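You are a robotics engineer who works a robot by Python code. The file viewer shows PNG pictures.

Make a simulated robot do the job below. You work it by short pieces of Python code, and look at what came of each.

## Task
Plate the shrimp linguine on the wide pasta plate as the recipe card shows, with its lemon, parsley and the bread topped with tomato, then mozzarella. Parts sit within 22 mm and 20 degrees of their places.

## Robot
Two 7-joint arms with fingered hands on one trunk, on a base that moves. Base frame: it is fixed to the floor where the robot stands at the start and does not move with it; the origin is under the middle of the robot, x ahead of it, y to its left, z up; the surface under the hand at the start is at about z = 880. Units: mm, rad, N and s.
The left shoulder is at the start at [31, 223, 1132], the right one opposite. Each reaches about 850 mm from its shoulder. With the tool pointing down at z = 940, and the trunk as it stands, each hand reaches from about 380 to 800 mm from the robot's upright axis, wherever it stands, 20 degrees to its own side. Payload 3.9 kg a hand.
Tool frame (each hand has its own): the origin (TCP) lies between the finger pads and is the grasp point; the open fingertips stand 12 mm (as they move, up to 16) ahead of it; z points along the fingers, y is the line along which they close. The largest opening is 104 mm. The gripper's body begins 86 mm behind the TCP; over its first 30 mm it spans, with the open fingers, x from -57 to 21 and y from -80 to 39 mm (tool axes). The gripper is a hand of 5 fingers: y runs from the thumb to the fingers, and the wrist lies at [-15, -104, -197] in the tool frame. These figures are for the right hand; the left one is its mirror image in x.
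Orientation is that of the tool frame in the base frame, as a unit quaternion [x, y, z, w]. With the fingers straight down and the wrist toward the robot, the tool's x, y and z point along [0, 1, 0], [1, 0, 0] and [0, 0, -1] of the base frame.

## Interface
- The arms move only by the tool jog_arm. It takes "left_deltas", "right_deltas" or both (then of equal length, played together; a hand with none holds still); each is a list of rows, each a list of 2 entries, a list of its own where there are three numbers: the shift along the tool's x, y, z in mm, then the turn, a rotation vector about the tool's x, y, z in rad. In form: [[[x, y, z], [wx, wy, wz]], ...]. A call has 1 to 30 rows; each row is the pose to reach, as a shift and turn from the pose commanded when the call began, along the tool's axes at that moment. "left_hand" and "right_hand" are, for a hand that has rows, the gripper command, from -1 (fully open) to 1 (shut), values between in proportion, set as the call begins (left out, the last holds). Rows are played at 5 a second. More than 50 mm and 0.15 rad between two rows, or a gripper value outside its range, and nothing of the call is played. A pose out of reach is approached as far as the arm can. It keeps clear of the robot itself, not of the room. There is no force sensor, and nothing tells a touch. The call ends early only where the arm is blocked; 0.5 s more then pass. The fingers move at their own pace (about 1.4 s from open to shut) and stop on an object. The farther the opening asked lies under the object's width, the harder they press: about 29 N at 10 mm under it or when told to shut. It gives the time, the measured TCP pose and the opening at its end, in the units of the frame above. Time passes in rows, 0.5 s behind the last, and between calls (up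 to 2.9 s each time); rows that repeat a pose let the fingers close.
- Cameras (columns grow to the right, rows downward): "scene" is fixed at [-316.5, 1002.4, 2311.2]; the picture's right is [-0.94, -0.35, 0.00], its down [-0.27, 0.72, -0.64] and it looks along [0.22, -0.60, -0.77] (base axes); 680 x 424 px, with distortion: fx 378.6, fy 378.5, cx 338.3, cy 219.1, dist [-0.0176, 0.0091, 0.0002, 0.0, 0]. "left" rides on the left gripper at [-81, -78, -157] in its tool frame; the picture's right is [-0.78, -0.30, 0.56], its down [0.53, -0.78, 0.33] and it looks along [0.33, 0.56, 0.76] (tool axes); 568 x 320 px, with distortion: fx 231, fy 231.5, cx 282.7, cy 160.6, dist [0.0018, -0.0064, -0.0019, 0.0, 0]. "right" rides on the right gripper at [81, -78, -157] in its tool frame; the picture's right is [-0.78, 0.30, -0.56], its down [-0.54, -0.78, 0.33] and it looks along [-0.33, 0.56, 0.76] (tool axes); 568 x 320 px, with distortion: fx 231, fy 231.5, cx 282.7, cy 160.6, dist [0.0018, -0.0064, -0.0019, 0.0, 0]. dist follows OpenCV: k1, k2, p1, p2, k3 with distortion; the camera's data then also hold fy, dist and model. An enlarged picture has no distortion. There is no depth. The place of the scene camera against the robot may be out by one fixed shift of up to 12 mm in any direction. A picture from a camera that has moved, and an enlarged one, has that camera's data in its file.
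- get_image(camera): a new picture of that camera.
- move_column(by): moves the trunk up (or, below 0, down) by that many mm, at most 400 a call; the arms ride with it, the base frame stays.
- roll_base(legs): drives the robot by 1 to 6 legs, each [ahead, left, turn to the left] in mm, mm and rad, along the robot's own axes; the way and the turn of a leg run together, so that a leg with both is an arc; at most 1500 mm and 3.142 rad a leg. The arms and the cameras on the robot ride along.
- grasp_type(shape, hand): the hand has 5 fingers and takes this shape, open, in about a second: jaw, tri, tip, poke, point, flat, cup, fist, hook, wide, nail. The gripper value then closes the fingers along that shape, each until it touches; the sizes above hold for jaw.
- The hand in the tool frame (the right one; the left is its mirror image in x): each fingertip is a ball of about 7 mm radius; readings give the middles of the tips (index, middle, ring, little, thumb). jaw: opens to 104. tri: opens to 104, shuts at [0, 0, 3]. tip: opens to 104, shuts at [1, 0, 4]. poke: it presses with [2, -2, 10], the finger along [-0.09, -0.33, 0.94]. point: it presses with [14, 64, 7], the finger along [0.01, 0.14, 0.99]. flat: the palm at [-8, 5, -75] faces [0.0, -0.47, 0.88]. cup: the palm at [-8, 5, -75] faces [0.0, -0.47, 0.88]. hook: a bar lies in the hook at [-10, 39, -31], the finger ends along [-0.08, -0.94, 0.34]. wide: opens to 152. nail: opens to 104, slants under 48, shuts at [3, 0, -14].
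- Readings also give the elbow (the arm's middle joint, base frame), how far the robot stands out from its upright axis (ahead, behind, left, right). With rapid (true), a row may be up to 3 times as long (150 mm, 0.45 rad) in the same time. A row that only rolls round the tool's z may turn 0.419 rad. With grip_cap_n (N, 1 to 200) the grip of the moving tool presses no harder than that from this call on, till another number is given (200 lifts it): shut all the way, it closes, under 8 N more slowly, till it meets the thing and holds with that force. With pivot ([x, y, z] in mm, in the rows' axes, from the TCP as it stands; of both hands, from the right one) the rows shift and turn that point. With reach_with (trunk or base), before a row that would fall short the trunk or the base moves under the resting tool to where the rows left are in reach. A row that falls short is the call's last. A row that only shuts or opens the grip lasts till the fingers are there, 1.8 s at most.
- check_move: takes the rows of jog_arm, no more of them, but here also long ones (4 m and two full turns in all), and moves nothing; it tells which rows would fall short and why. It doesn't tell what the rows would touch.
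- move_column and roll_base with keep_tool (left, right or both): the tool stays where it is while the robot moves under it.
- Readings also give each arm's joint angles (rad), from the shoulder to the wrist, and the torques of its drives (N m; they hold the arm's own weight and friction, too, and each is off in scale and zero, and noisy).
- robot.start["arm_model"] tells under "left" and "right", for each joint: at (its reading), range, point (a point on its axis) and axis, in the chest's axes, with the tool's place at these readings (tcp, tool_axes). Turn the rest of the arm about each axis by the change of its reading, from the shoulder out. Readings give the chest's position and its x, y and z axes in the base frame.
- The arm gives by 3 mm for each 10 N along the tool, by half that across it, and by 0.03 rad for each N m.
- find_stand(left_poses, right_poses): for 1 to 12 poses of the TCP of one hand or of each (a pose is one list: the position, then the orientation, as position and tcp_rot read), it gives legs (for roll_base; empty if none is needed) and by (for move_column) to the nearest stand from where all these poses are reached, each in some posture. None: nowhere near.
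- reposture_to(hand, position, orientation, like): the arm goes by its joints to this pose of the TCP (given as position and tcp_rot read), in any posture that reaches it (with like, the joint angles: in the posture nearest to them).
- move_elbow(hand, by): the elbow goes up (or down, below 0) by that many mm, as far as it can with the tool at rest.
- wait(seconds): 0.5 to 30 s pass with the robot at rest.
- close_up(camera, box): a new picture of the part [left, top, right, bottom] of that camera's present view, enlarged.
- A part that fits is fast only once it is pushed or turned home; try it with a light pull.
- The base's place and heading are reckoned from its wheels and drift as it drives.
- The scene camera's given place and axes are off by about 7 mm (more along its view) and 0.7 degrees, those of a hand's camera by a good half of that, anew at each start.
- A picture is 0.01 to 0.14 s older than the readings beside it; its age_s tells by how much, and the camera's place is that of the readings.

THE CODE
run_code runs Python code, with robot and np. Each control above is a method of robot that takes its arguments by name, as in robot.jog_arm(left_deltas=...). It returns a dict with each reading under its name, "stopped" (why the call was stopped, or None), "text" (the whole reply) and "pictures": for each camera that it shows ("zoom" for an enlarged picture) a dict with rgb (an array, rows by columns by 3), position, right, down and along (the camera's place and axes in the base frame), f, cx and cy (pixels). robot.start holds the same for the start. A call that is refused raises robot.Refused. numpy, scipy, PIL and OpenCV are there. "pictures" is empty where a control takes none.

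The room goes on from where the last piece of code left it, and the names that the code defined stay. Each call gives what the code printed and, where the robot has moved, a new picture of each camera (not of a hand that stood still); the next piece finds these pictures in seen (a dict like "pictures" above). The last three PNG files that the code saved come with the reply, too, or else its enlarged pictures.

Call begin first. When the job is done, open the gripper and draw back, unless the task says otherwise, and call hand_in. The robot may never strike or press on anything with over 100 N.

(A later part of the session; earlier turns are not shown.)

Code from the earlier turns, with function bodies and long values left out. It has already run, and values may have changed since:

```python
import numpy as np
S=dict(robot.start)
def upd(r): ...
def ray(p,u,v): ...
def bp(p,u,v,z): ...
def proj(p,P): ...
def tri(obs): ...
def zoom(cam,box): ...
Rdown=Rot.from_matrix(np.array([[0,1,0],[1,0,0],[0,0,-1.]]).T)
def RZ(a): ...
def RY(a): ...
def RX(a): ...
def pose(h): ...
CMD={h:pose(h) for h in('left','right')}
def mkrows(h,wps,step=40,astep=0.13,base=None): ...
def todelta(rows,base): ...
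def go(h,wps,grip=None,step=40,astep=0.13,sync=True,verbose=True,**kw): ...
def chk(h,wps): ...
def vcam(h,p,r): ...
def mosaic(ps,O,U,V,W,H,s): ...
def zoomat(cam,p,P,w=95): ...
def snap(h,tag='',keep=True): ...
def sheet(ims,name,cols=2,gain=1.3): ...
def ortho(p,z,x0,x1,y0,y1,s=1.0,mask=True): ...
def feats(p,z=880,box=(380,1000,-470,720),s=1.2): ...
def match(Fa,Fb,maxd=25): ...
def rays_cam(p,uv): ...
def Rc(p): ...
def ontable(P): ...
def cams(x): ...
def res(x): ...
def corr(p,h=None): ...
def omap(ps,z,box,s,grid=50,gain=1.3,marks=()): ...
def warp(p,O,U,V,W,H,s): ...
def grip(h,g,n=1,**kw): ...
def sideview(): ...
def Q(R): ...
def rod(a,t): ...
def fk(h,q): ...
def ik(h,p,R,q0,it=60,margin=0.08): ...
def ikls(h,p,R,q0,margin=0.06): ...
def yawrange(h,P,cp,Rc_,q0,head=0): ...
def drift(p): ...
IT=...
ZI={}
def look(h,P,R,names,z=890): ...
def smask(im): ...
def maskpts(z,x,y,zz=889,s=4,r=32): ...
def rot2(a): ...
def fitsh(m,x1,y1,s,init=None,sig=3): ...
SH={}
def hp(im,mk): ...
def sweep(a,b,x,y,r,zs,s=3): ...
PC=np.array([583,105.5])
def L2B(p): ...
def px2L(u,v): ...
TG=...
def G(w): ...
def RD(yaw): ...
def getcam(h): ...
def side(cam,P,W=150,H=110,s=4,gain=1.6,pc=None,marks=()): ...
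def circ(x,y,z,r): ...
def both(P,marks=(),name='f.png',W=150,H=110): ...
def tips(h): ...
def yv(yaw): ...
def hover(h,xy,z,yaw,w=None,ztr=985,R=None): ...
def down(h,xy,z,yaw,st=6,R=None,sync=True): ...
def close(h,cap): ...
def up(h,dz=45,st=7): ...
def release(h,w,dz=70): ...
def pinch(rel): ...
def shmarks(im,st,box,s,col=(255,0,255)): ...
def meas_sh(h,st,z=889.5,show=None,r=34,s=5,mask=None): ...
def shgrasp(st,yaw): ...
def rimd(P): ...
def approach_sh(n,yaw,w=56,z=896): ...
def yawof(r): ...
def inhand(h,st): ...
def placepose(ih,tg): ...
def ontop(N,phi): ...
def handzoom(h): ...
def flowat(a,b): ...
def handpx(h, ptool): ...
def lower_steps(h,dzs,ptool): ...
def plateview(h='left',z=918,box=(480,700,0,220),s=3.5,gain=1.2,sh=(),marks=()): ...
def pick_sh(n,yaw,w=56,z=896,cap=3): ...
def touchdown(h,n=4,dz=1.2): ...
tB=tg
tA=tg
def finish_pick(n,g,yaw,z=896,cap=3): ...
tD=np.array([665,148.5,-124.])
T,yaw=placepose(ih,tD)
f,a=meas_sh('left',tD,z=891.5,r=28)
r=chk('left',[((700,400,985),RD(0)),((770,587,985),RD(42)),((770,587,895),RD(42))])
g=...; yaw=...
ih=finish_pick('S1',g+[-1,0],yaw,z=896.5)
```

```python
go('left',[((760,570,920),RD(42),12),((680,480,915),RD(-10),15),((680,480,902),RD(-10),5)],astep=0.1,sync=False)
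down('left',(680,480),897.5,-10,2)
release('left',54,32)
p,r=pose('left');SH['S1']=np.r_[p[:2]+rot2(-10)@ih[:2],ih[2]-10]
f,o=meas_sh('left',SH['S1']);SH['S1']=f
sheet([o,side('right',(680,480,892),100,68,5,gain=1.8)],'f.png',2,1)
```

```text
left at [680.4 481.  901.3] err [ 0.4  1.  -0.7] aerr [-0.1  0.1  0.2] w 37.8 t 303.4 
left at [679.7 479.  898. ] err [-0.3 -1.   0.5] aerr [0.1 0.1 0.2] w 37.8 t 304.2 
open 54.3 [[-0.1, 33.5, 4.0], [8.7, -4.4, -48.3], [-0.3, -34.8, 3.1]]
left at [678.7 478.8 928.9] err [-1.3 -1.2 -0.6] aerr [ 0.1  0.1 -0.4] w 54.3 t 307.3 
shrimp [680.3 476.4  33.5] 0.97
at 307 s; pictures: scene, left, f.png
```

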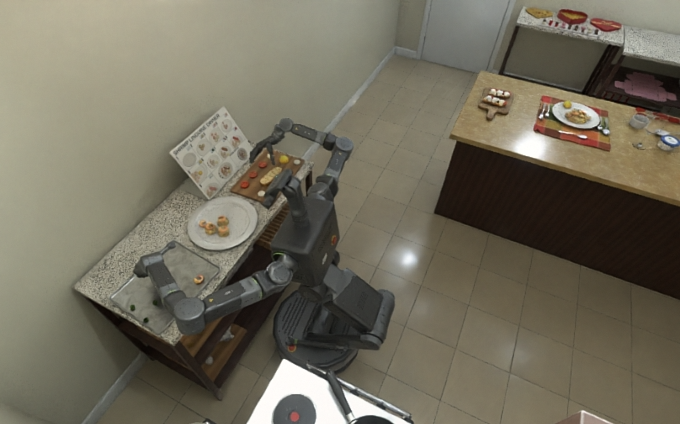

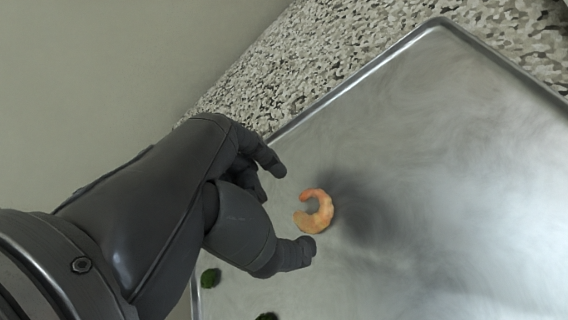

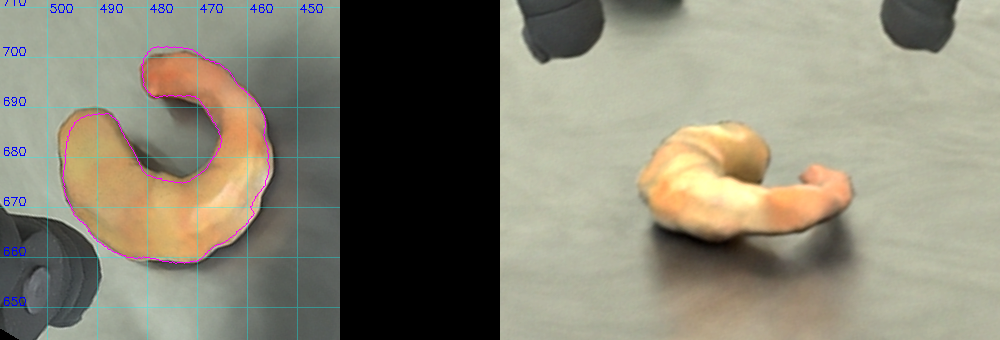

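```python
r=chk('left',[((680,476,925),RD(-80)),((680,476,896),RD(-80)),((680,476,985),RD(-80)),((494,144,985),RD(-97)),((494,144,898),RD(-97))])
if 'every row is in reach' in r['text']:
    ih=pick_sh('S1',-80,54)
```

```text
every row is in reach
left fingertips at the last pose, as now bent (base frame): [[492.0, 110.0, 894.0], [504.0, 147.0, 946.0], [522.0, 148.0, 953.0], [533.0, 148.0, 960.0], [500.0, 179.0, 895.0]]
shrimp [679.8 477.4  36.1] 0.96
rim clearance [80.5, 104.9]
left at [679.7 477.3 895.8] err [ 1.1 -0.  -0.2] aerr [-0.2  0.1  0.3] w 54.3 t 313.8 
closed 38.5 [[0.2, 25.1, 3.8], [8.2, -3.8, -52.2], [-0.4, -26.5, 2.9]]
left at [679.9 478.3 933.8] err [ 1.3  1.  -2.2] aerr [-0.1  0.1  0.3] w 38.1 t 316.8 
shrimp [680.6 476.7  35.7] 0.94
in hand [  1.7   0.4 115.3]
at 317 s; pictures: scene, left, f.png
```

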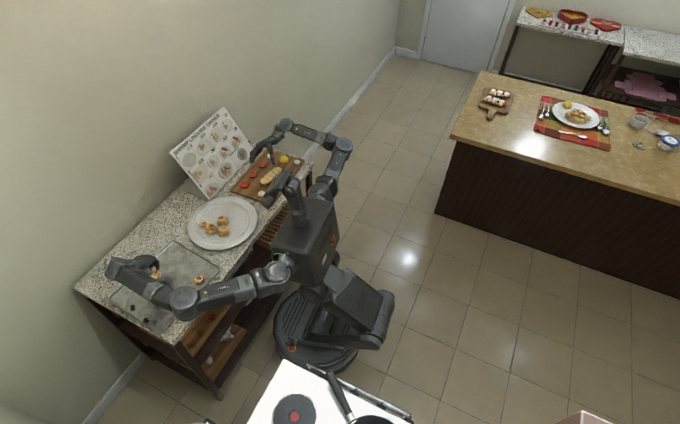

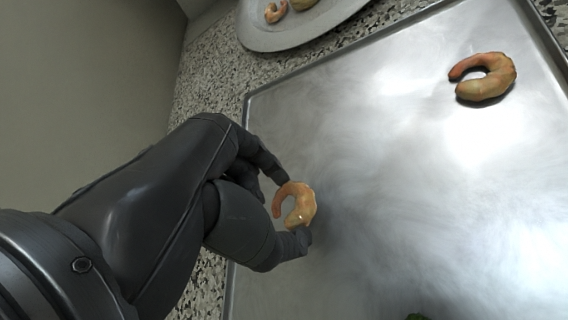

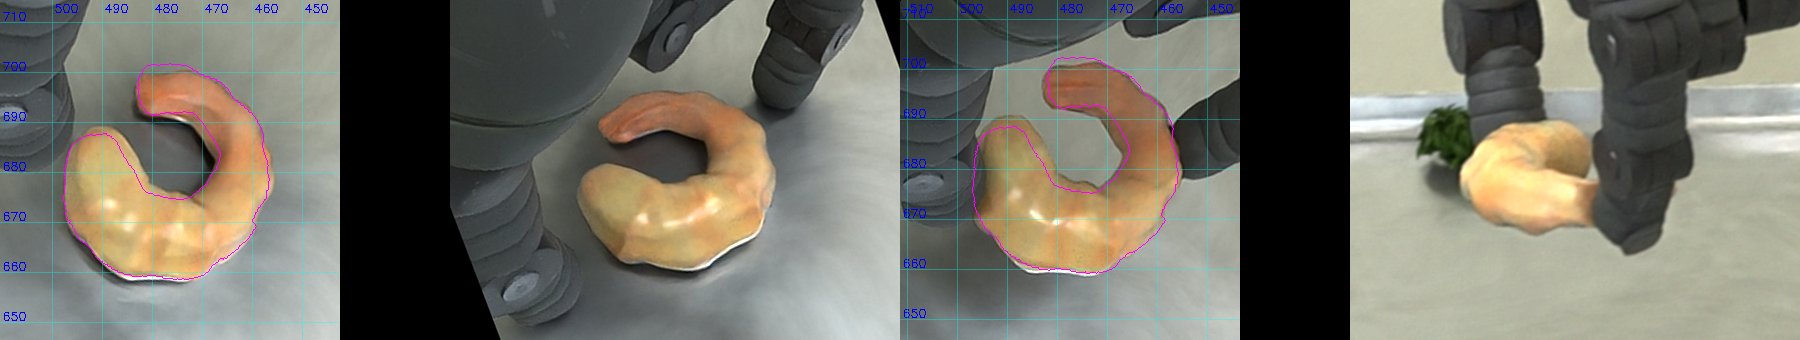

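```python
tF=np.array([493.5,144,17.3]);T,yaw=placepose(ih,tF);print(T,yaw)
hover('left',T,945,yaw)
go('left',[((*T,910),RD(yaw),6),((*T,901.5),RD(yaw),4),((*T,901.5),RD(yaw))])
touchdown('left',3)
sheet([side('left',(*T,895),110,90,5,gain=1.3),side('right',(*T,905),130,100,5,gain=1.5)],'f.png',2,1)
```

```text
[493.3 145.8] -98.02558395199694
left at [493.2 146.  901.8] err [-0.1  0.2  0.3] aerr [ 0.   0.  -0.1] w 37.4 t 323.3 
cmd 900.3 z 901.6 37.4 [14.54, 0.26, 6.82, -1.26, 0.32, 0.6, 0.0]
cmd 899.1 z 899.2 37.4 [14.81, -0.33, 6.81, -1.12, 0.24, 0.57, 0.02]
cmd 897.9 z 898.8 37.4 [14.51, -0.33, 6.05, -1.43, 0.16, 0.4, 0.03]
at 325 s; pictures: scene, left, f.png
```

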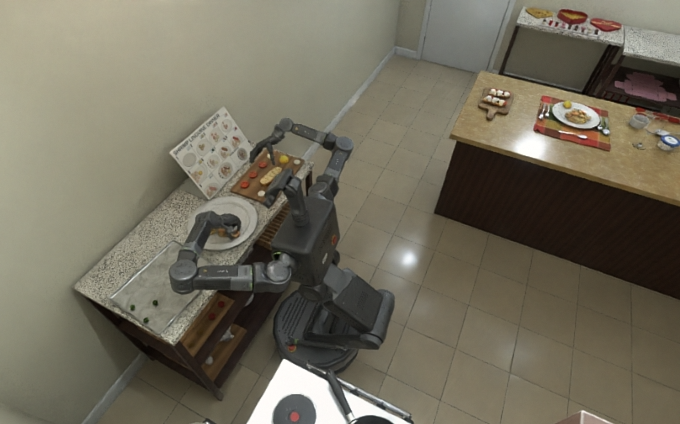

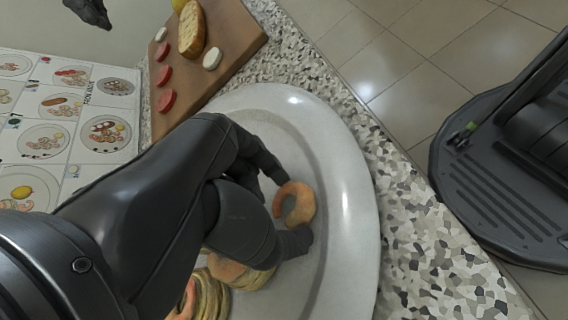

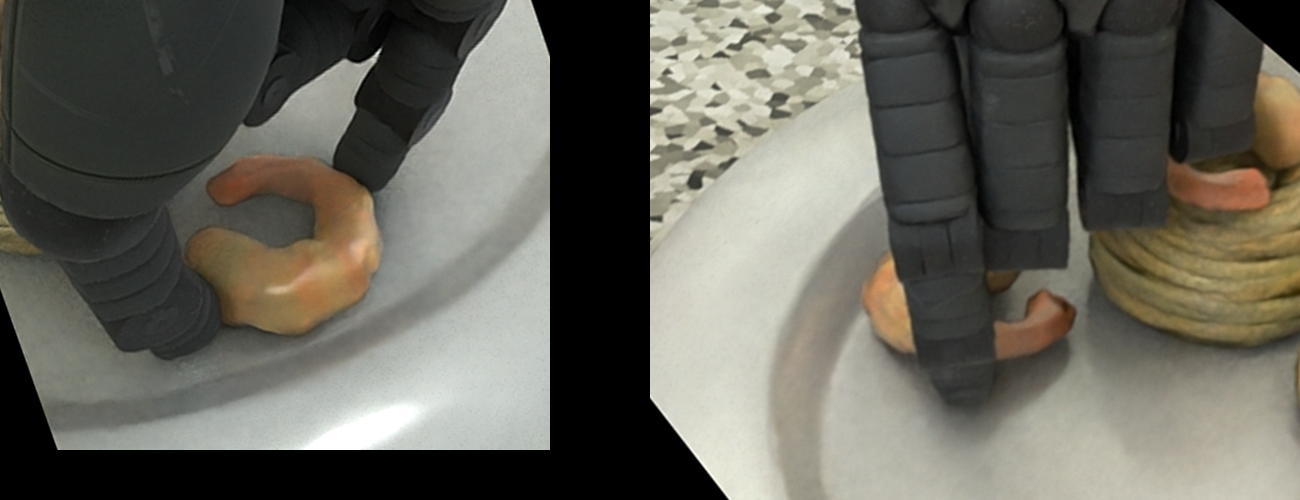

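```python
release('left',49,85)
SF,aF=meas_sh('left',tF,z=891.5,r=26)
b=plateview(z=919,box=(460,650,60,200),s=3.2,sh=[tA,tB])
sheet([aF,b],'g.png',2,1)
r=chk('left',[((518,416,985),RD(68)),((518,416,896),RD(68))])
if 'every row is in reach' in r['text']:
    ih=pick_sh('S6',68,54)
```

```text
open 48.6 [[0.5, 30.4, 4.2], [7.7, -4.4, -53.5], [-1.4, -34.3, 3.0]]
left at [493.2 144.9 984.9] err [-0.1 -0.9  2. ] aerr [ 0.   0.  -0.2] w 49.1 t 328.1 
shrimp [494.8 146.2  17.3] 0.98
every row is in reach
left fingertips at the last pose, as now bent (base frame): [[530.0, 446.0, 890.0], [510.0, 417.0, 941.0], [493.0, 420.0, 950.0], [481.0, 424.0, 956.0], [506.0, 387.0, 891.0]]
shrimp [517.4 416.2 -20.7] 0.98
rim clearance [34.8, 20.8]
left at [518.  417.5 896.5] err [1.3 0.7 0.5] aerr [0.  0.1 0.1] w 53.2 t 337.7 
closed 39.2 [[-0.1, 25.5, 4.1], [8.0, -4.1, -52.5], [-1.1, -28.3, 2.9]]
left at [516.6 418.1 935.7] err [-0.1  1.3 -0.3] aerr [0.  0.1 0.2] w 38.8 t 341.0 
shrimp [516.  416.6 -23.2] 0.95
in hand [ -1.6  -0.  -91.4]
at 341 s; pictures: scene, left, g.png, f.png
```

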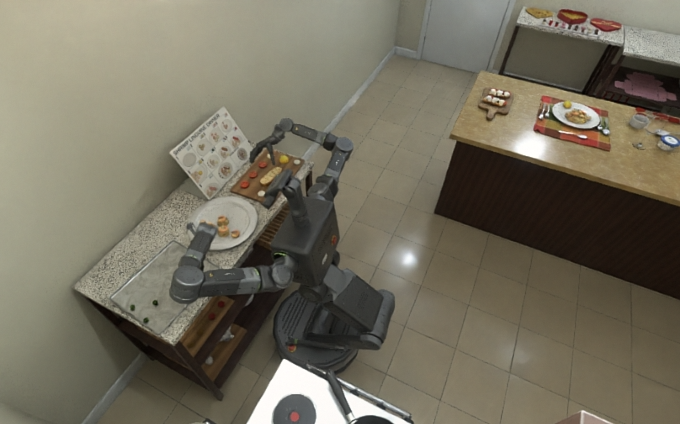

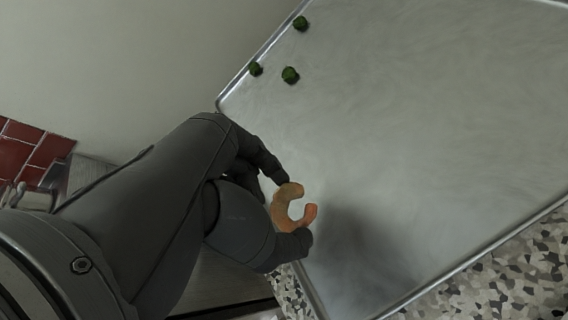

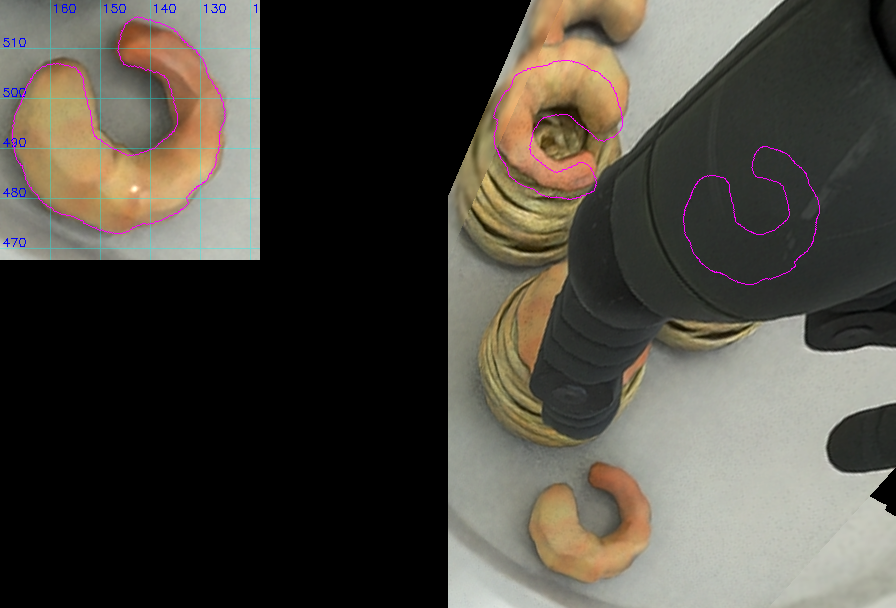

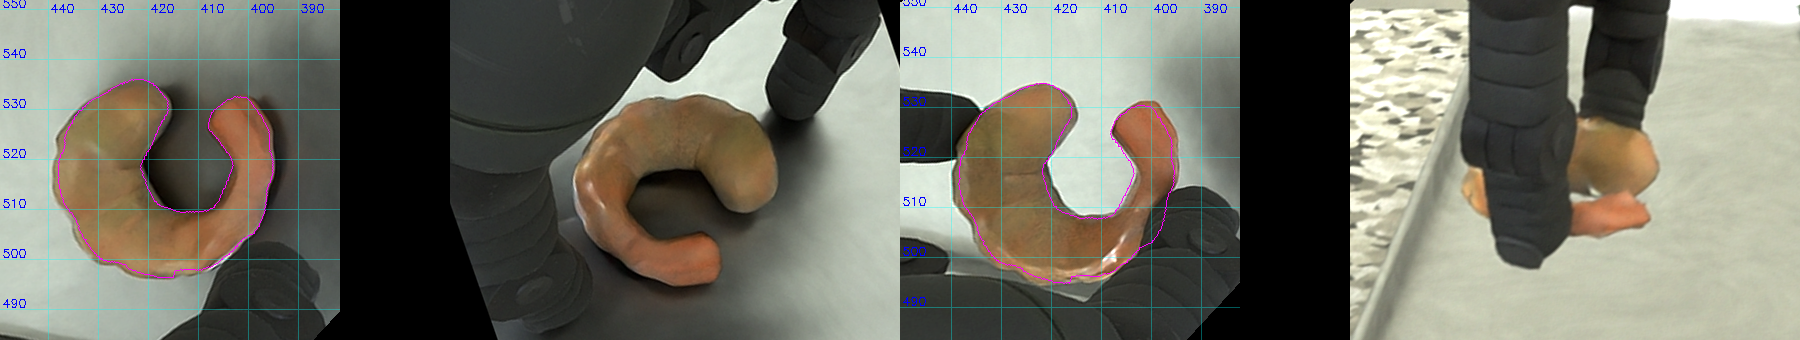

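```python
T=np.array([517.3,97.4]);yaw=36
hover('left',T,950,yaw)
a=plateview(z=919,box=(480,650,60,200),s=3,sh=[tA,tB])
go('left',[((*T,925),RD(yaw),6),((*T,910),RD(yaw),4),((*T,910),RD(yaw))])
sheet([a,side('left',(540,115,910),130,100,5,gain=1.3),side('right',(535,115,910),130,100,5,gain=1.5)],'f.png',3,1)
```

```text
left at [518.1  97.1 910.6] err [ 0.8 -0.3  0.6] aerr [-0.2 -0.1 -0. ] w 39.0 t 347.2
at 347 s; pictures: scene, left, f.png
```

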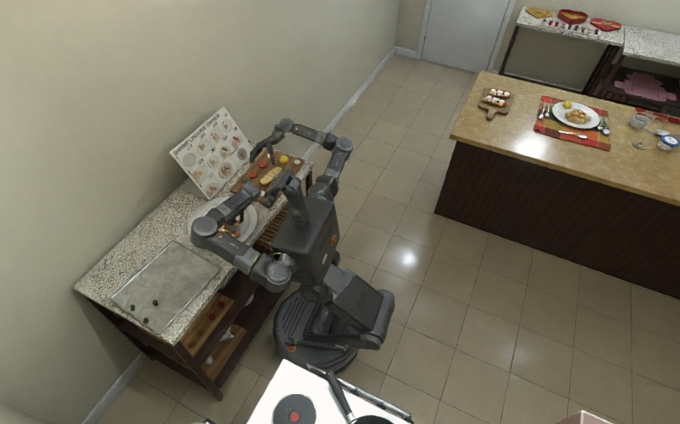

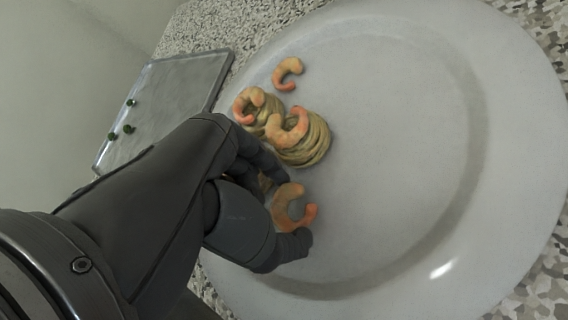

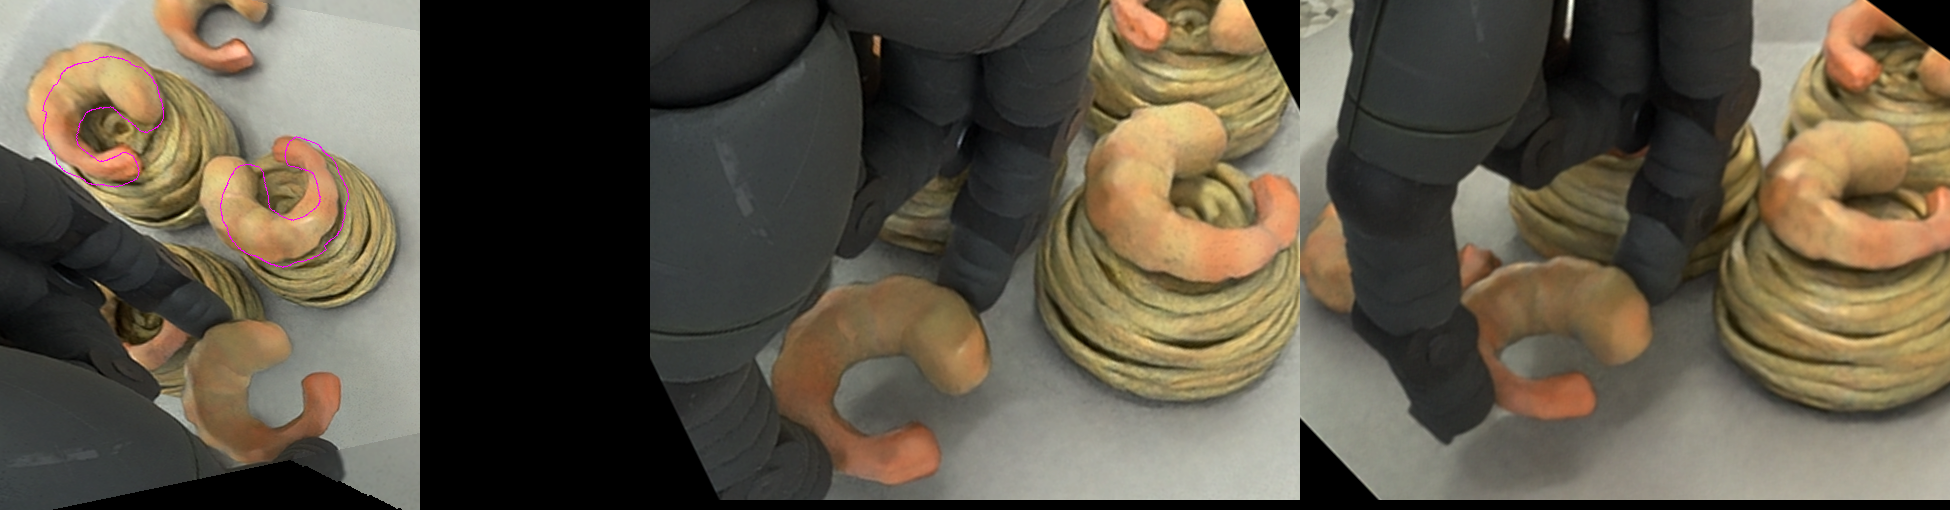

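```python
T2=T-2*yv(126)
go('left',[((*T2,908),RD(yaw),3),((*T2,902),RD(yaw),2),((*T2,902),RD(yaw))],sync=False)
touchdown('left',3)
s=robot.get_image(camera='scene')['pictures']['scene']
z=zoomat('scene',s,(535,125,910),114)
sheet([z['rgb'],side('left',(540,115,910),130,100,5,gain=1.3),side('right',(535,115,910),130,100,5,gain=1.5)],'f.png',3,1)
```

```text
left at [520.   95.4 902.9] err [ 1.5 -0.4  0.9] aerr [-0.2 -0.1 -0. ] w 39.0 t 348.3 
cmd 900.8 z 901.0 39.0 [14.2, 2.58, 6.15, -1.06, -0.52, -0.38, 0.09]
cmd 899.6 z 899.6 39.0 [14.14, 1.24, 5.63, -1.45, -0.51, -0.51, 0.06]
cmd 898.4 z 899.4 39.0 [14.52, 1.53, 5.34, -1.57, -0.49, -0.38, 0.02]
at 350 s; pictures: scene, left
```

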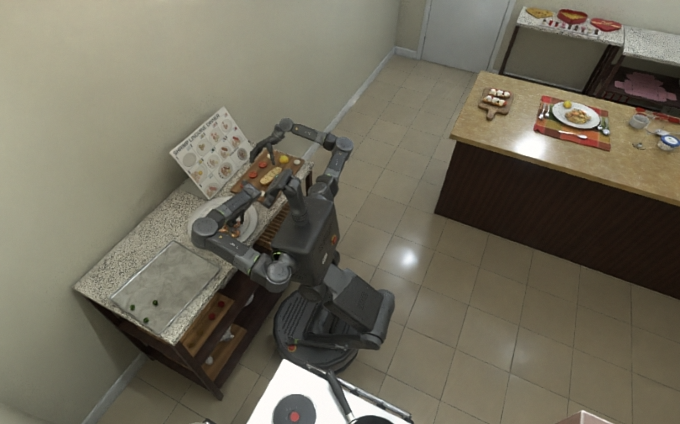

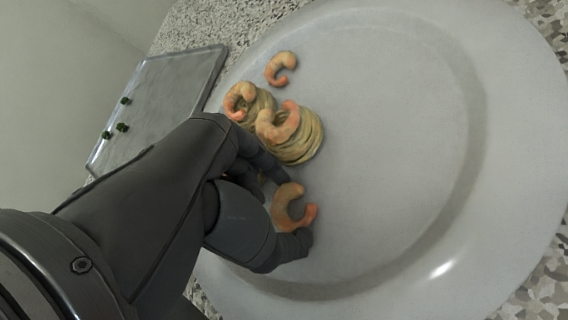

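View /workdir/runs/start0/f.png

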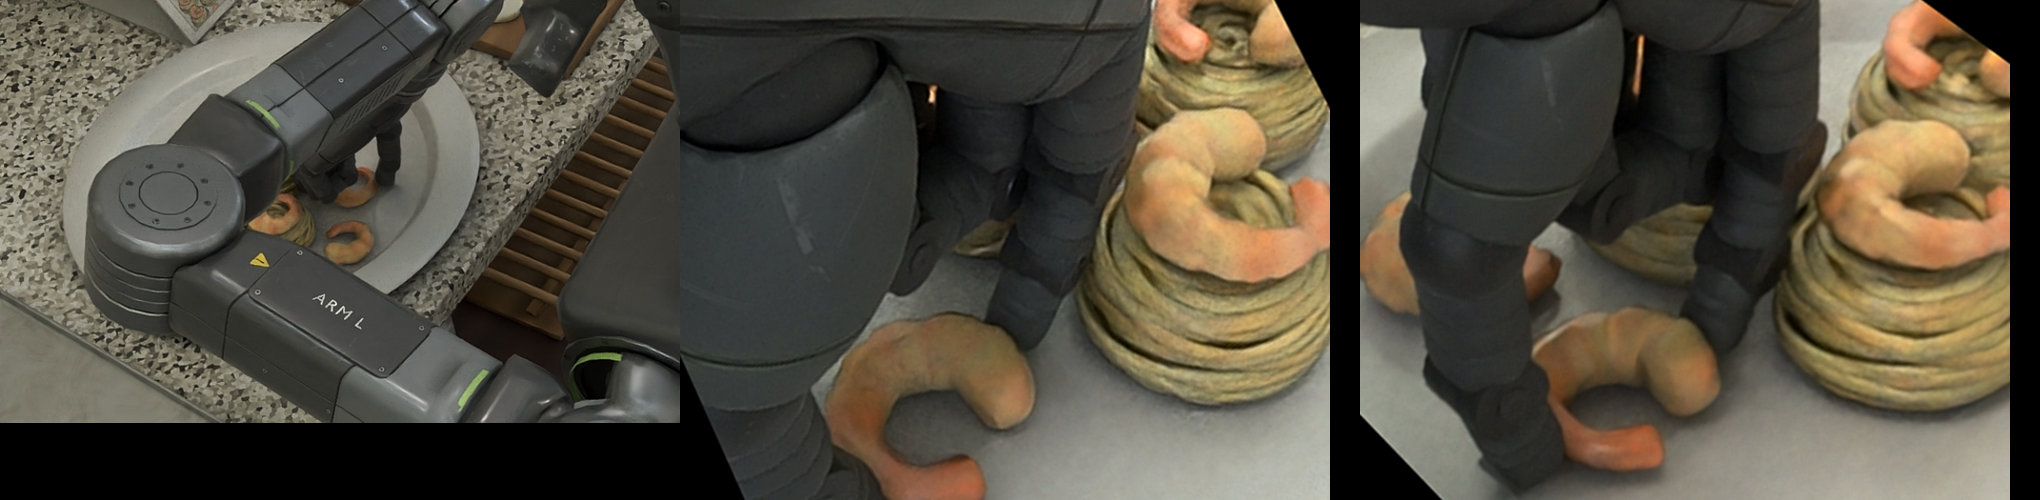

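```python
grip('left',G(48),2);print(S['left_grip_width'],S['left_fingertips'])
p,r=CMD['left'];go('left',[(p+[0,0,12],r,4),(p+[-2,-1.5,40],r,7),(p+[-2,-1.5,95],r,20)],sync=False)
def survey(h,P,R,zs=(891,921),box=(410,760,-70,280),s=2.6):
    p=look(h,P,R,[]);Z=[p]
    for dx in(-90,0,90):
        for dy in(-90,0,90):
            Z.append(corr(zoomat(h,p,(PC[0]+dx,PC[1]+dy,900),210),h))
    return Z
def zmask(Z):
    # hand mask for zooms, from the full view
    return Z
def draw(Z,z,box=(410,760,-70,280),s=2.6,sh=(),marks=(),gain=1.15):
    im=omap(Z,z,box,s,grid=0,gain=gain,marks=marks)
    for t in sh: shmarks(im,t,box,s)
    return im
Z=survey('left',(650,215,1060),RD(-10));print(Z[0]['position'])
sheet([draw(Z,891.5,sh=[TG['sD'],TG['sE'],TG['sF']],marks=[(*TG[k],28) for k in('nA','nB','nC')]+[(*TG['lem'],26)]),draw(Z,921,sh=[TG['sA'],TG['sB'],TG['sC']])],'sv1.png',2,1)
```

```text
46.2 [[-0.5, 29.6, 3.6], [8.0, -4.1, -52.5], [25.1, -6.7, -60.0], [37.3, -7.2, -65.7], [-0.5, -32.1, 2.6]]
left at [517.5  93.3 994.7] err [ 1.  -1.   1.3] aerr [ 0.3 -0.  -0. ] w 48.1 t 354.0 
left at [ 649.6  214.6 1059.3] err [-0.4 -0.4 -0.7] aerr [-0.2  0.   0. ] w 48.3 t 356.2 
[ 561.9  153.1 1214.7]
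at 357 s; pictures: scene, left, sv1.png
```

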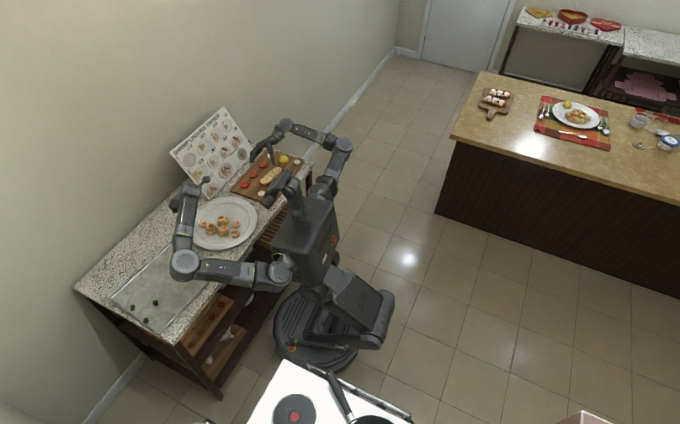

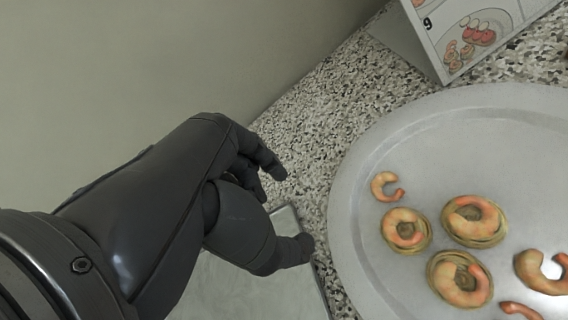

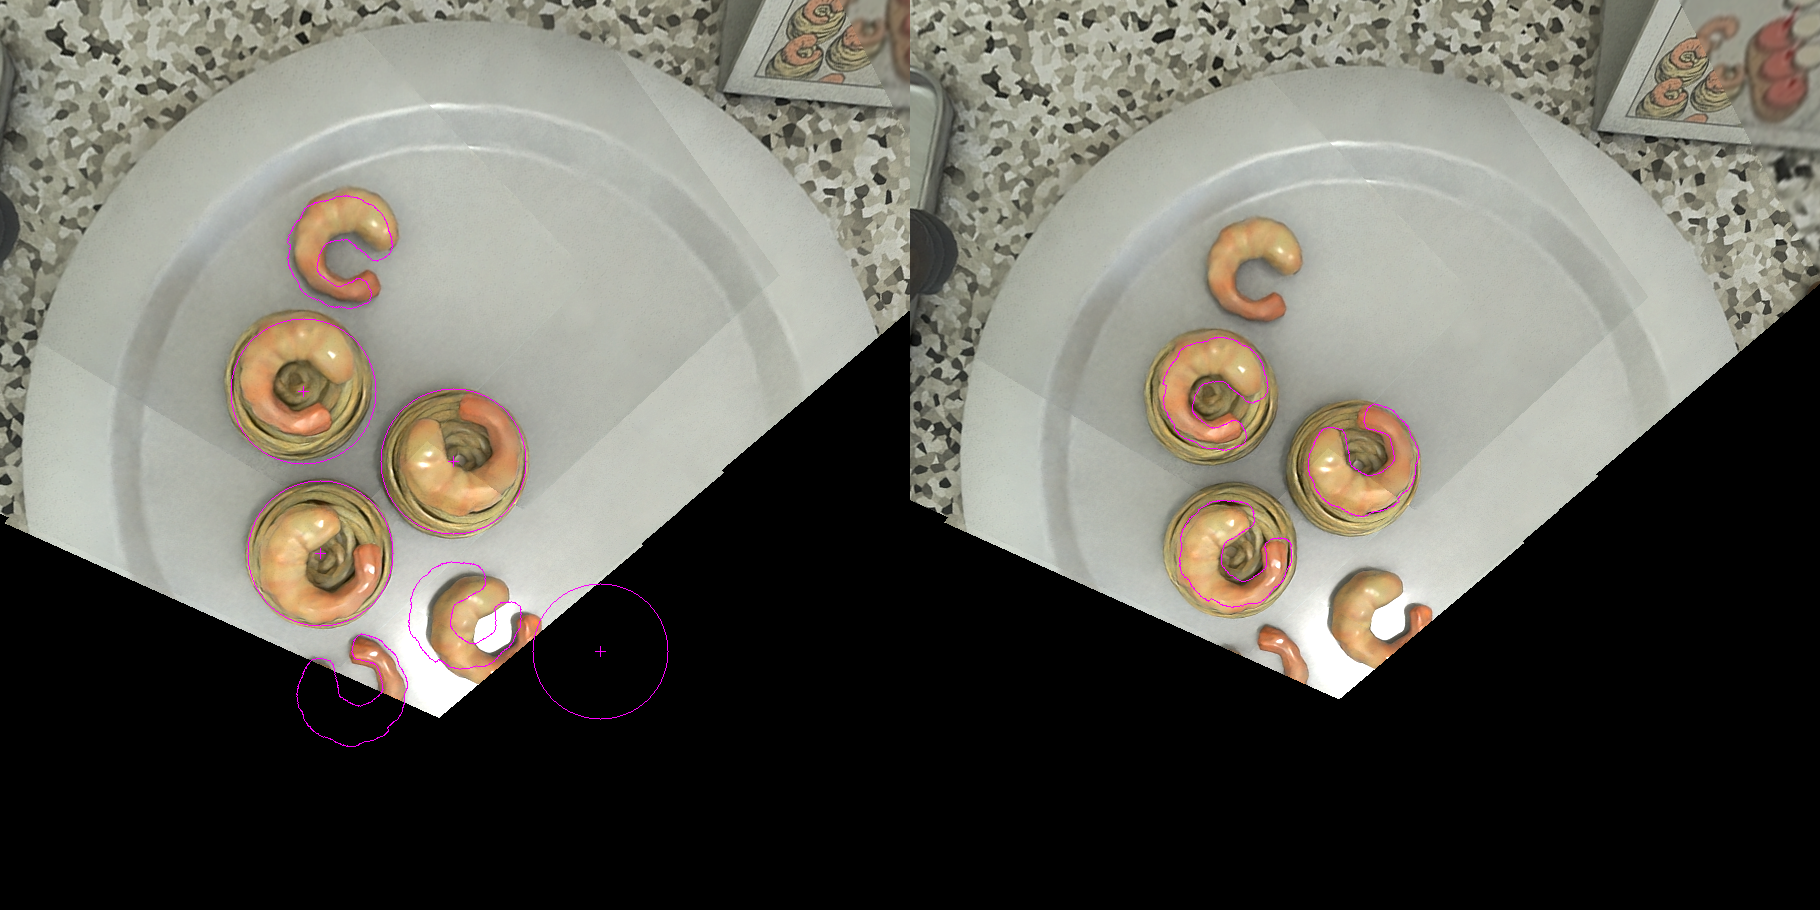

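```python
yaw=-33;SE=np.array([518.5,94,-55.])
P0=SE[:2]+35*yv(-123)
hover('left',P0,945,yaw,6)
a=plateview(z=891.5,box=(470,570,45,145),s=4,sh=[SE])
print(S['left_fingertips'])
go('left',[((*P0,905),RD(yaw),8),((*P0,899),RD(yaw),3),((*P0,899),RD(yaw))])
sheet([a,side('left',(510,80,895),110,90,5,gain=1.3),side('right',(510,80,895),110,90,5,gain=1.5)],'f2.png',3,1)
```

```text
[[-1.1, 10.6, 5.2], [8.6, -4.7, -48.1], [24.6, -7.3, -54.8], [36.0, -8.1, -62.4], [-0.1, -11.0, 2.7]]
left at [499.5  66.  899.9] err [0.1 1.4 0.9] aerr [ 0.1 -0.2 -0.1] w 2.8 t 361.7
at 362 s; pictures: scene, left, f2.png
```

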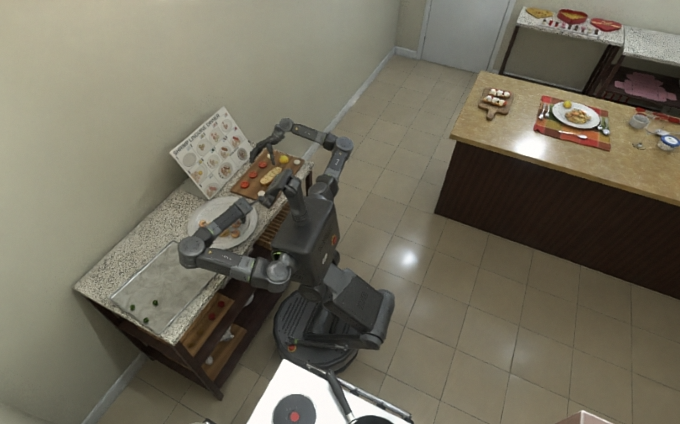

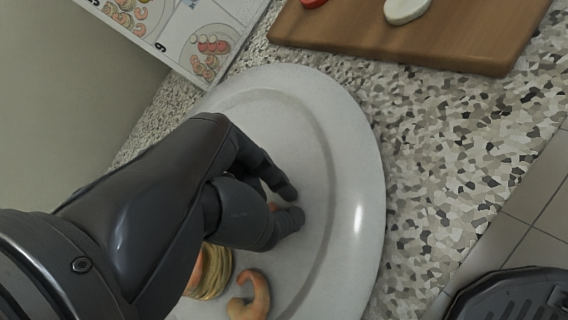

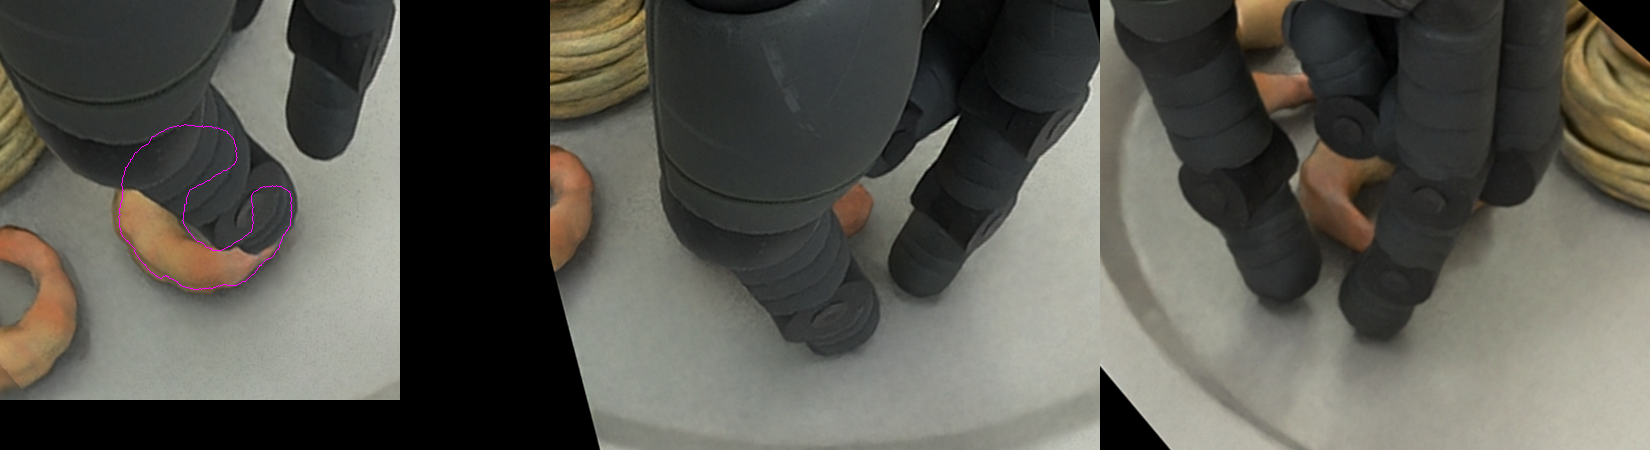

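```python
P1=SE[:2]+20*yv(-123)
go('left',[((*P1,899),RD(yaw),2),((*P1,899),RD(yaw)),((*(P1+5*yv(-123)),900),RD(yaw),3),((*(P1+6*yv(-123)),960),RD(yaw),12)],sync=False)
Z=survey('left',(570,200,1060),RD(-10));print(Z[0]['position'])
SE,o=meas_sh('left',TG['sE'],z=891.5,r=26)
sheet([draw(Z,891.5,sh=[TG['sD'],TG['sE'],TG['sF']],marks=[(*TG[k],28) for k in('nA','nB','nC')]+[(*TG['lem'],26)]),draw(Z,921,sh=[TG['sA'],TG['sB'],TG['sC']])],'sv1.png',2,1)
```

```text
left at [505.9  73.6 960.8] err [1.6 1.4 0.8] aerr [ 0.1 -0.2 -0.1] w 9.0 t 365.5 
left at [ 569.3  199.4 1059.2] err [-0.7 -0.6 -0.8] aerr [-0.3  0.2  0.2] w 9.0 t 367.0 
[ 484.4  136.8 1215.4]
shrimp [523.   97.4 -58.8] 0.97
at 368 s; pictures: scene, left, sv1.png
```

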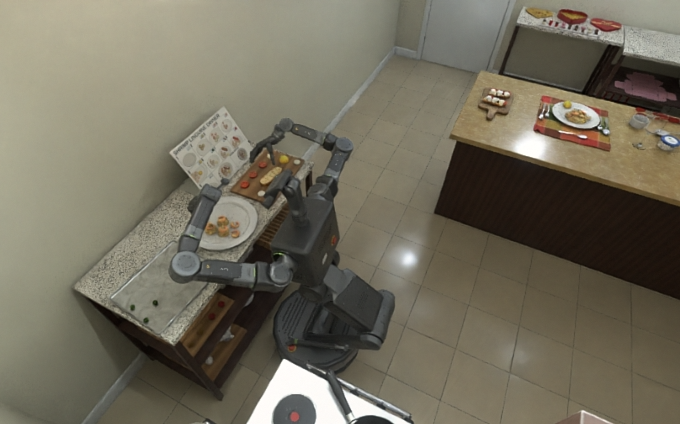

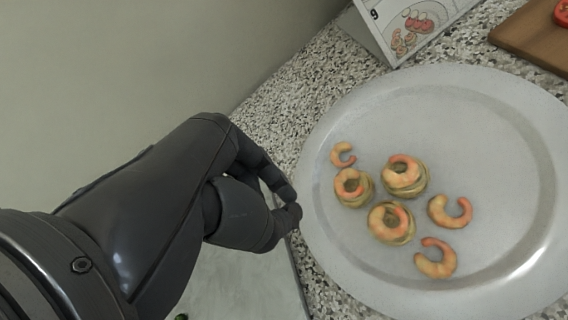

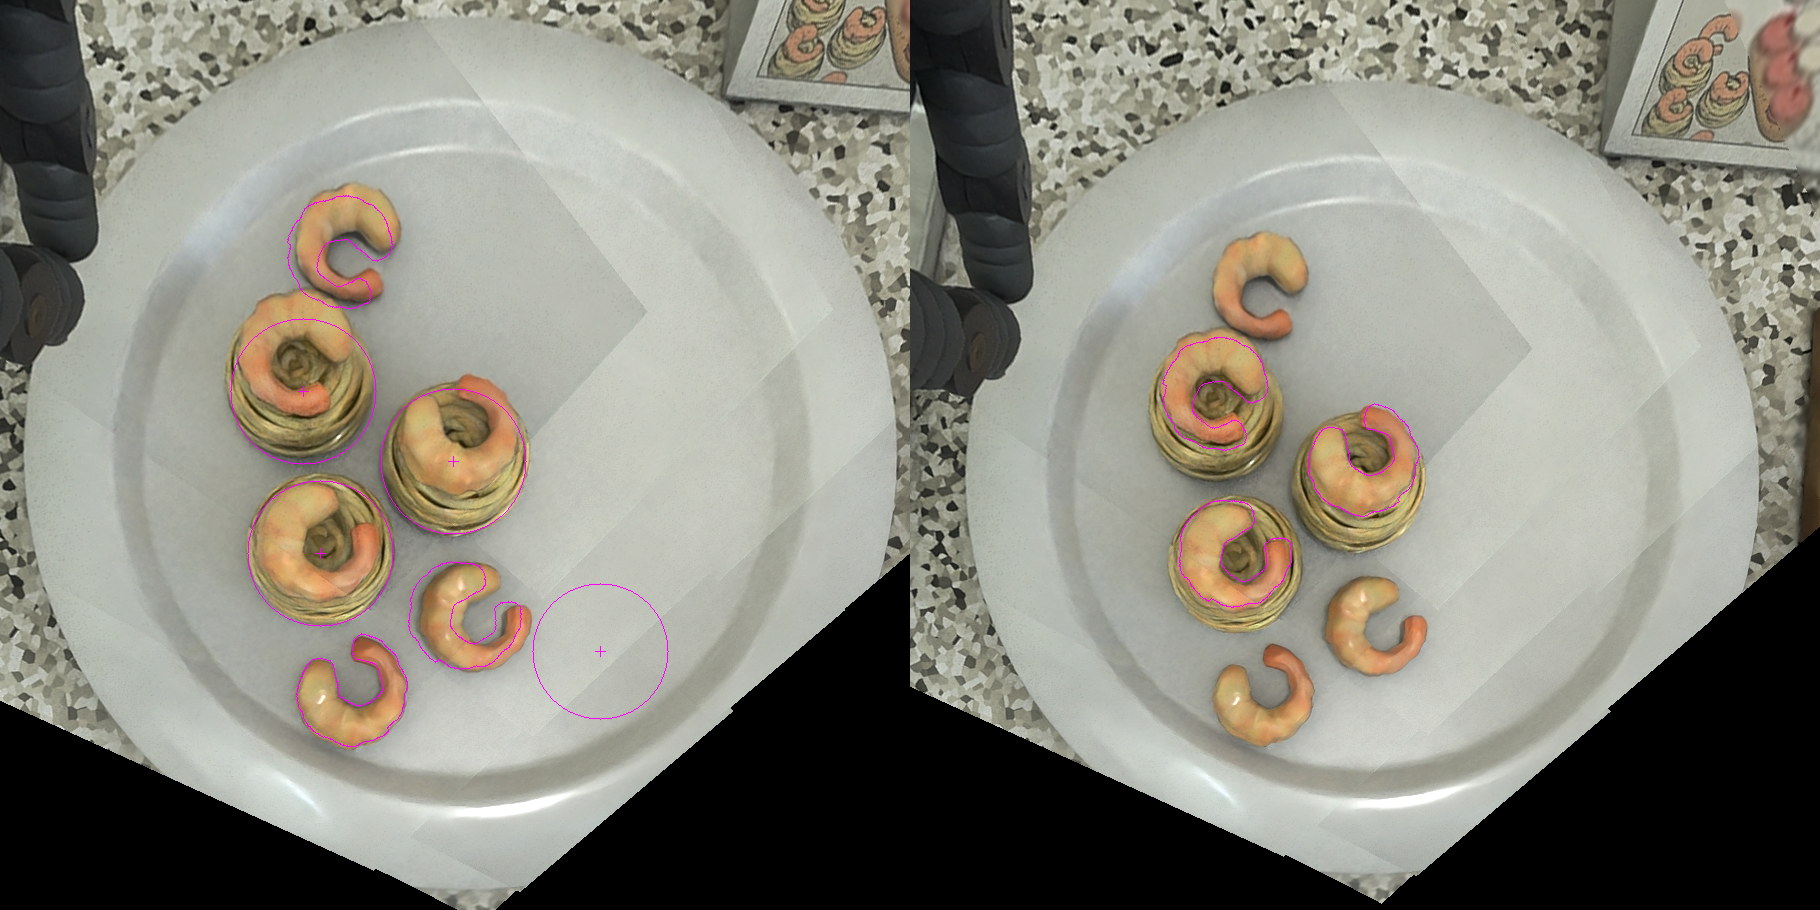

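```python
P,R=(540,400,1010),RZ(-12)*RX(-45)*Rdown
print(proj(vcam('left',P,R),[(583,106,890),(500,-400,900)]))
r=chk('left',[((560,380,1040),RD(0)),(P,R)])
if 'every row is in reach' in r['text']: go('left',[((560,380,1040),RD(0)),(P,R)],grip=G(50))
go('right',[((520,-260,1060),RD(0))])
upd(robot.grasp_type(shape='tri',hand='right'))
IT.update(L=(497,-398),M1=(497,-115),M2=(587,-402),M3=(423,-410),T1=(613,-138),T2=(608,-223),T3=(597,-318),BR=(503,-243))
for k in('L','M1','M2','M3','T1','T2','T3','BR'): ZI[k]=[]
RV=[]
RV.append(look('right',(540,-450,1030),RD(0),['L','M2','M3','T3'],900))
RV.append(look('right',(470,-380,1030),RD(-25),['L','M2','M3','T3'],900))
RV.append(look('right',(560,-280,1030),RD(0),['M1','T1','T2'],900))
RV.append(look('right',(500,-190,1030),RD(-20),['M1','T1','T2'],900))
sheet([v['rgb'] for v in RV],'f.png',2)
```

```text
[[399.7 154.4]
 [556.5 117.1]]
every row is in reach
left fingertips at the last pose, as now bent (base frame): [[545.0, 395.0, 1009.0], [544.0, 443.0, 1042.0], [546.0, 459.0, 1035.0], [547.0, 471.0, 1032.0], [532.0, 399.0, 1009.0]]
left at [ 538.9  400.7 1011.5] err [-1.1  0.7  1.5] aerr [0.3 0.1 0.1] w 49.2 t 370.5 
right at [ 519.5 -260.2 1058.7] err [-0.5 -0.2 -1.3] aerr [-0.  -0.3 -0.2] w 103.7 t 373.2 
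right at [ 530.3 -358.2 1044.3] err [-9.7 91.8 14.3] aerr [ 0.3 -0.2 -0.3] w 102.3 t 376.2 
time: 376.2
left_position: [539.0, 400.1, 1010.0]
left_tcp_rot: [0.718, 0.583, -0.296, 0.239]
left_grip_width: 49.2
left_shape: tip
left_fingertips: [[0.0, 31.7, 3.4], [9.1, -4.7, -47.2], [24.5, -7.1, -56.2], [36.9, -7.8, -61.5], [-0.2, -33.3, 3.3]]
left_joint angles: [1.827, 1.433, -1.487, 1.962, 2.117, -0.88, 0.476]
left_joint torques: [8.16, -1.38, 6.79, -0.44, 0.34, 0.8, 0.01]
left_elbow: [201.9, 702.5, 1086.3]
right_position: [530.3, -358.2, 1044.3]
right_tcp_rot: [0.709, 0.705, 0.003, -0.001]
right_grip_width: 102.3
right_shape: tri
right_fingertips: [[7.8, 58.3, 3.6], [-8.7, 59.6, 4.6], [-25.6, -7.2, -54.1], [-36.7, -8.4, -62.1], [0.2, -59.8, 2.5]]
right_joint angles: [1.471, 1.529, -0.782, 1.667, -1.611, 1.48, -3.011]
right_joint torques: [7.29, 2.33, 6.24, -0.01, -0.2, -0.86, -0.01]
right_elbow: [168.6, -392.1, 1081.9]
right hand out of reach, approached as far as the arm can: row 3 (row 3: joint 7 at its end (1 is at the shoulder); short by 17.0 mm and 0.0 rad)
right joints allow a turn about the tool's z of: [1.222, 0.0]
trunk travel left (down, up): [-197.0, 195.0]
robot x, y, heading: [90.9, 157.3, -0.003]
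stands out: [518.0, 416.0, 610.0, 605.0]
chest position: [98.9, 159.5, 1079.4]
chest axes: [[0.9907, -0.0009, -0.1357], [0.0009, 1.0, 0.0004], [0.1357, -0.0005, 0.9907]]
Traceback (most recent call last):
  File "code66", line 11, in <module>
    RV.append(look('right',(540,-450,1030),RD(0),['L','M2','M3','T3'],900))
              ~~~~^^^^^^^^^^^^^^^^^^^^^^^^^^^^^^^^^^^^^^^^^^^^^^^^^^^^^^^^
  File "code26", line 18, in look
    go(h,[(P,R)]);upd(robot.wait(seconds=0.6))
    ~~^^^^^^^^^^^
  File "code4", line 37, in go
    print(r['text']); CMD[h]=pose(h); raise RuntimeError('stopped')
                                      ^^^^^^^^^^^^^^^^^^^^^^^^^^^^^
RuntimeError: stopped
at 376 s; pictures: scene, right, left
```

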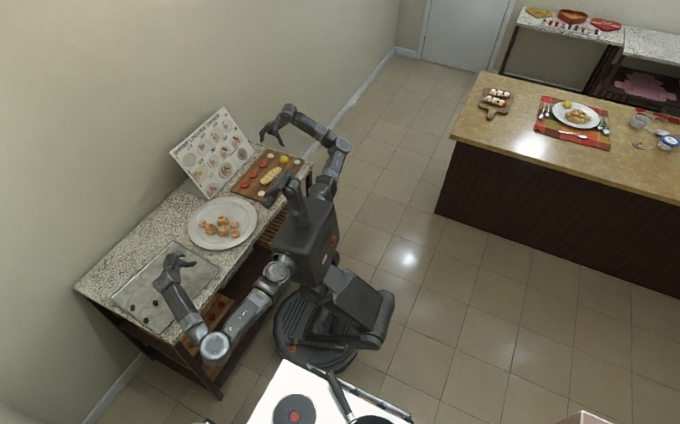

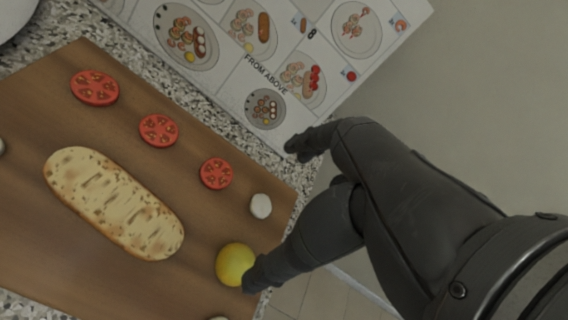

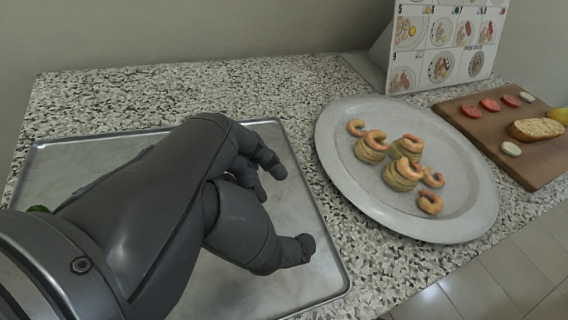

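```python
go('right',[((520,-280,1100),RD(-15)),((520,-280,1200),RD(-15))])
cp=np.array(S['chest position']);CA=np.array(S['chest axes']).T
q,ok=ikls('right',CA.T@(np.array([520,-280,1200])-cp),CA.T@RD(-15).as_matrix(),np.array([2.0,1.0,-1.5,1.7,1.5,-1.5,0.4]));print(q,ok, CA@fk('right',q)[2][3]+cp)
print([yawrange('right',P,cp,CA,q) for P in [(497,-398,910),(423,-410,910),(587,-402,910),(613,-138,910),(503,-243,910),(510,47,900),(657,82,920),(580,28,920)]])
try:
    r=upd(robot.reposture_to(hand='right',position=[520,-280,1200],orientation=Q(RD(-15)),like=[float(x) for x in q]));print(r['stopped'],S['right_joint angles'],pose('right')[0])
except robot.Refused as e: print('refused',e)
```

```text
right at [ 519.1 -278.5 1200.7] err [-0.9  1.5  0.7] aerr [-0.5  0.2  0.3] w 102.3 t 378.1 
[ 2.4  1.2 -1.3  1.6  1.4 -1.9  0.6] True [ 243.2 -363.6 1167. ]
[(-160, 120), (-100, 110), (-160, 80), (-140, 180), (-130, 180), (-110, 180), (-120, 140), (-120, 180)]
refused it found no way there; nothing moved
at 378 s; pictures: scene, right
```

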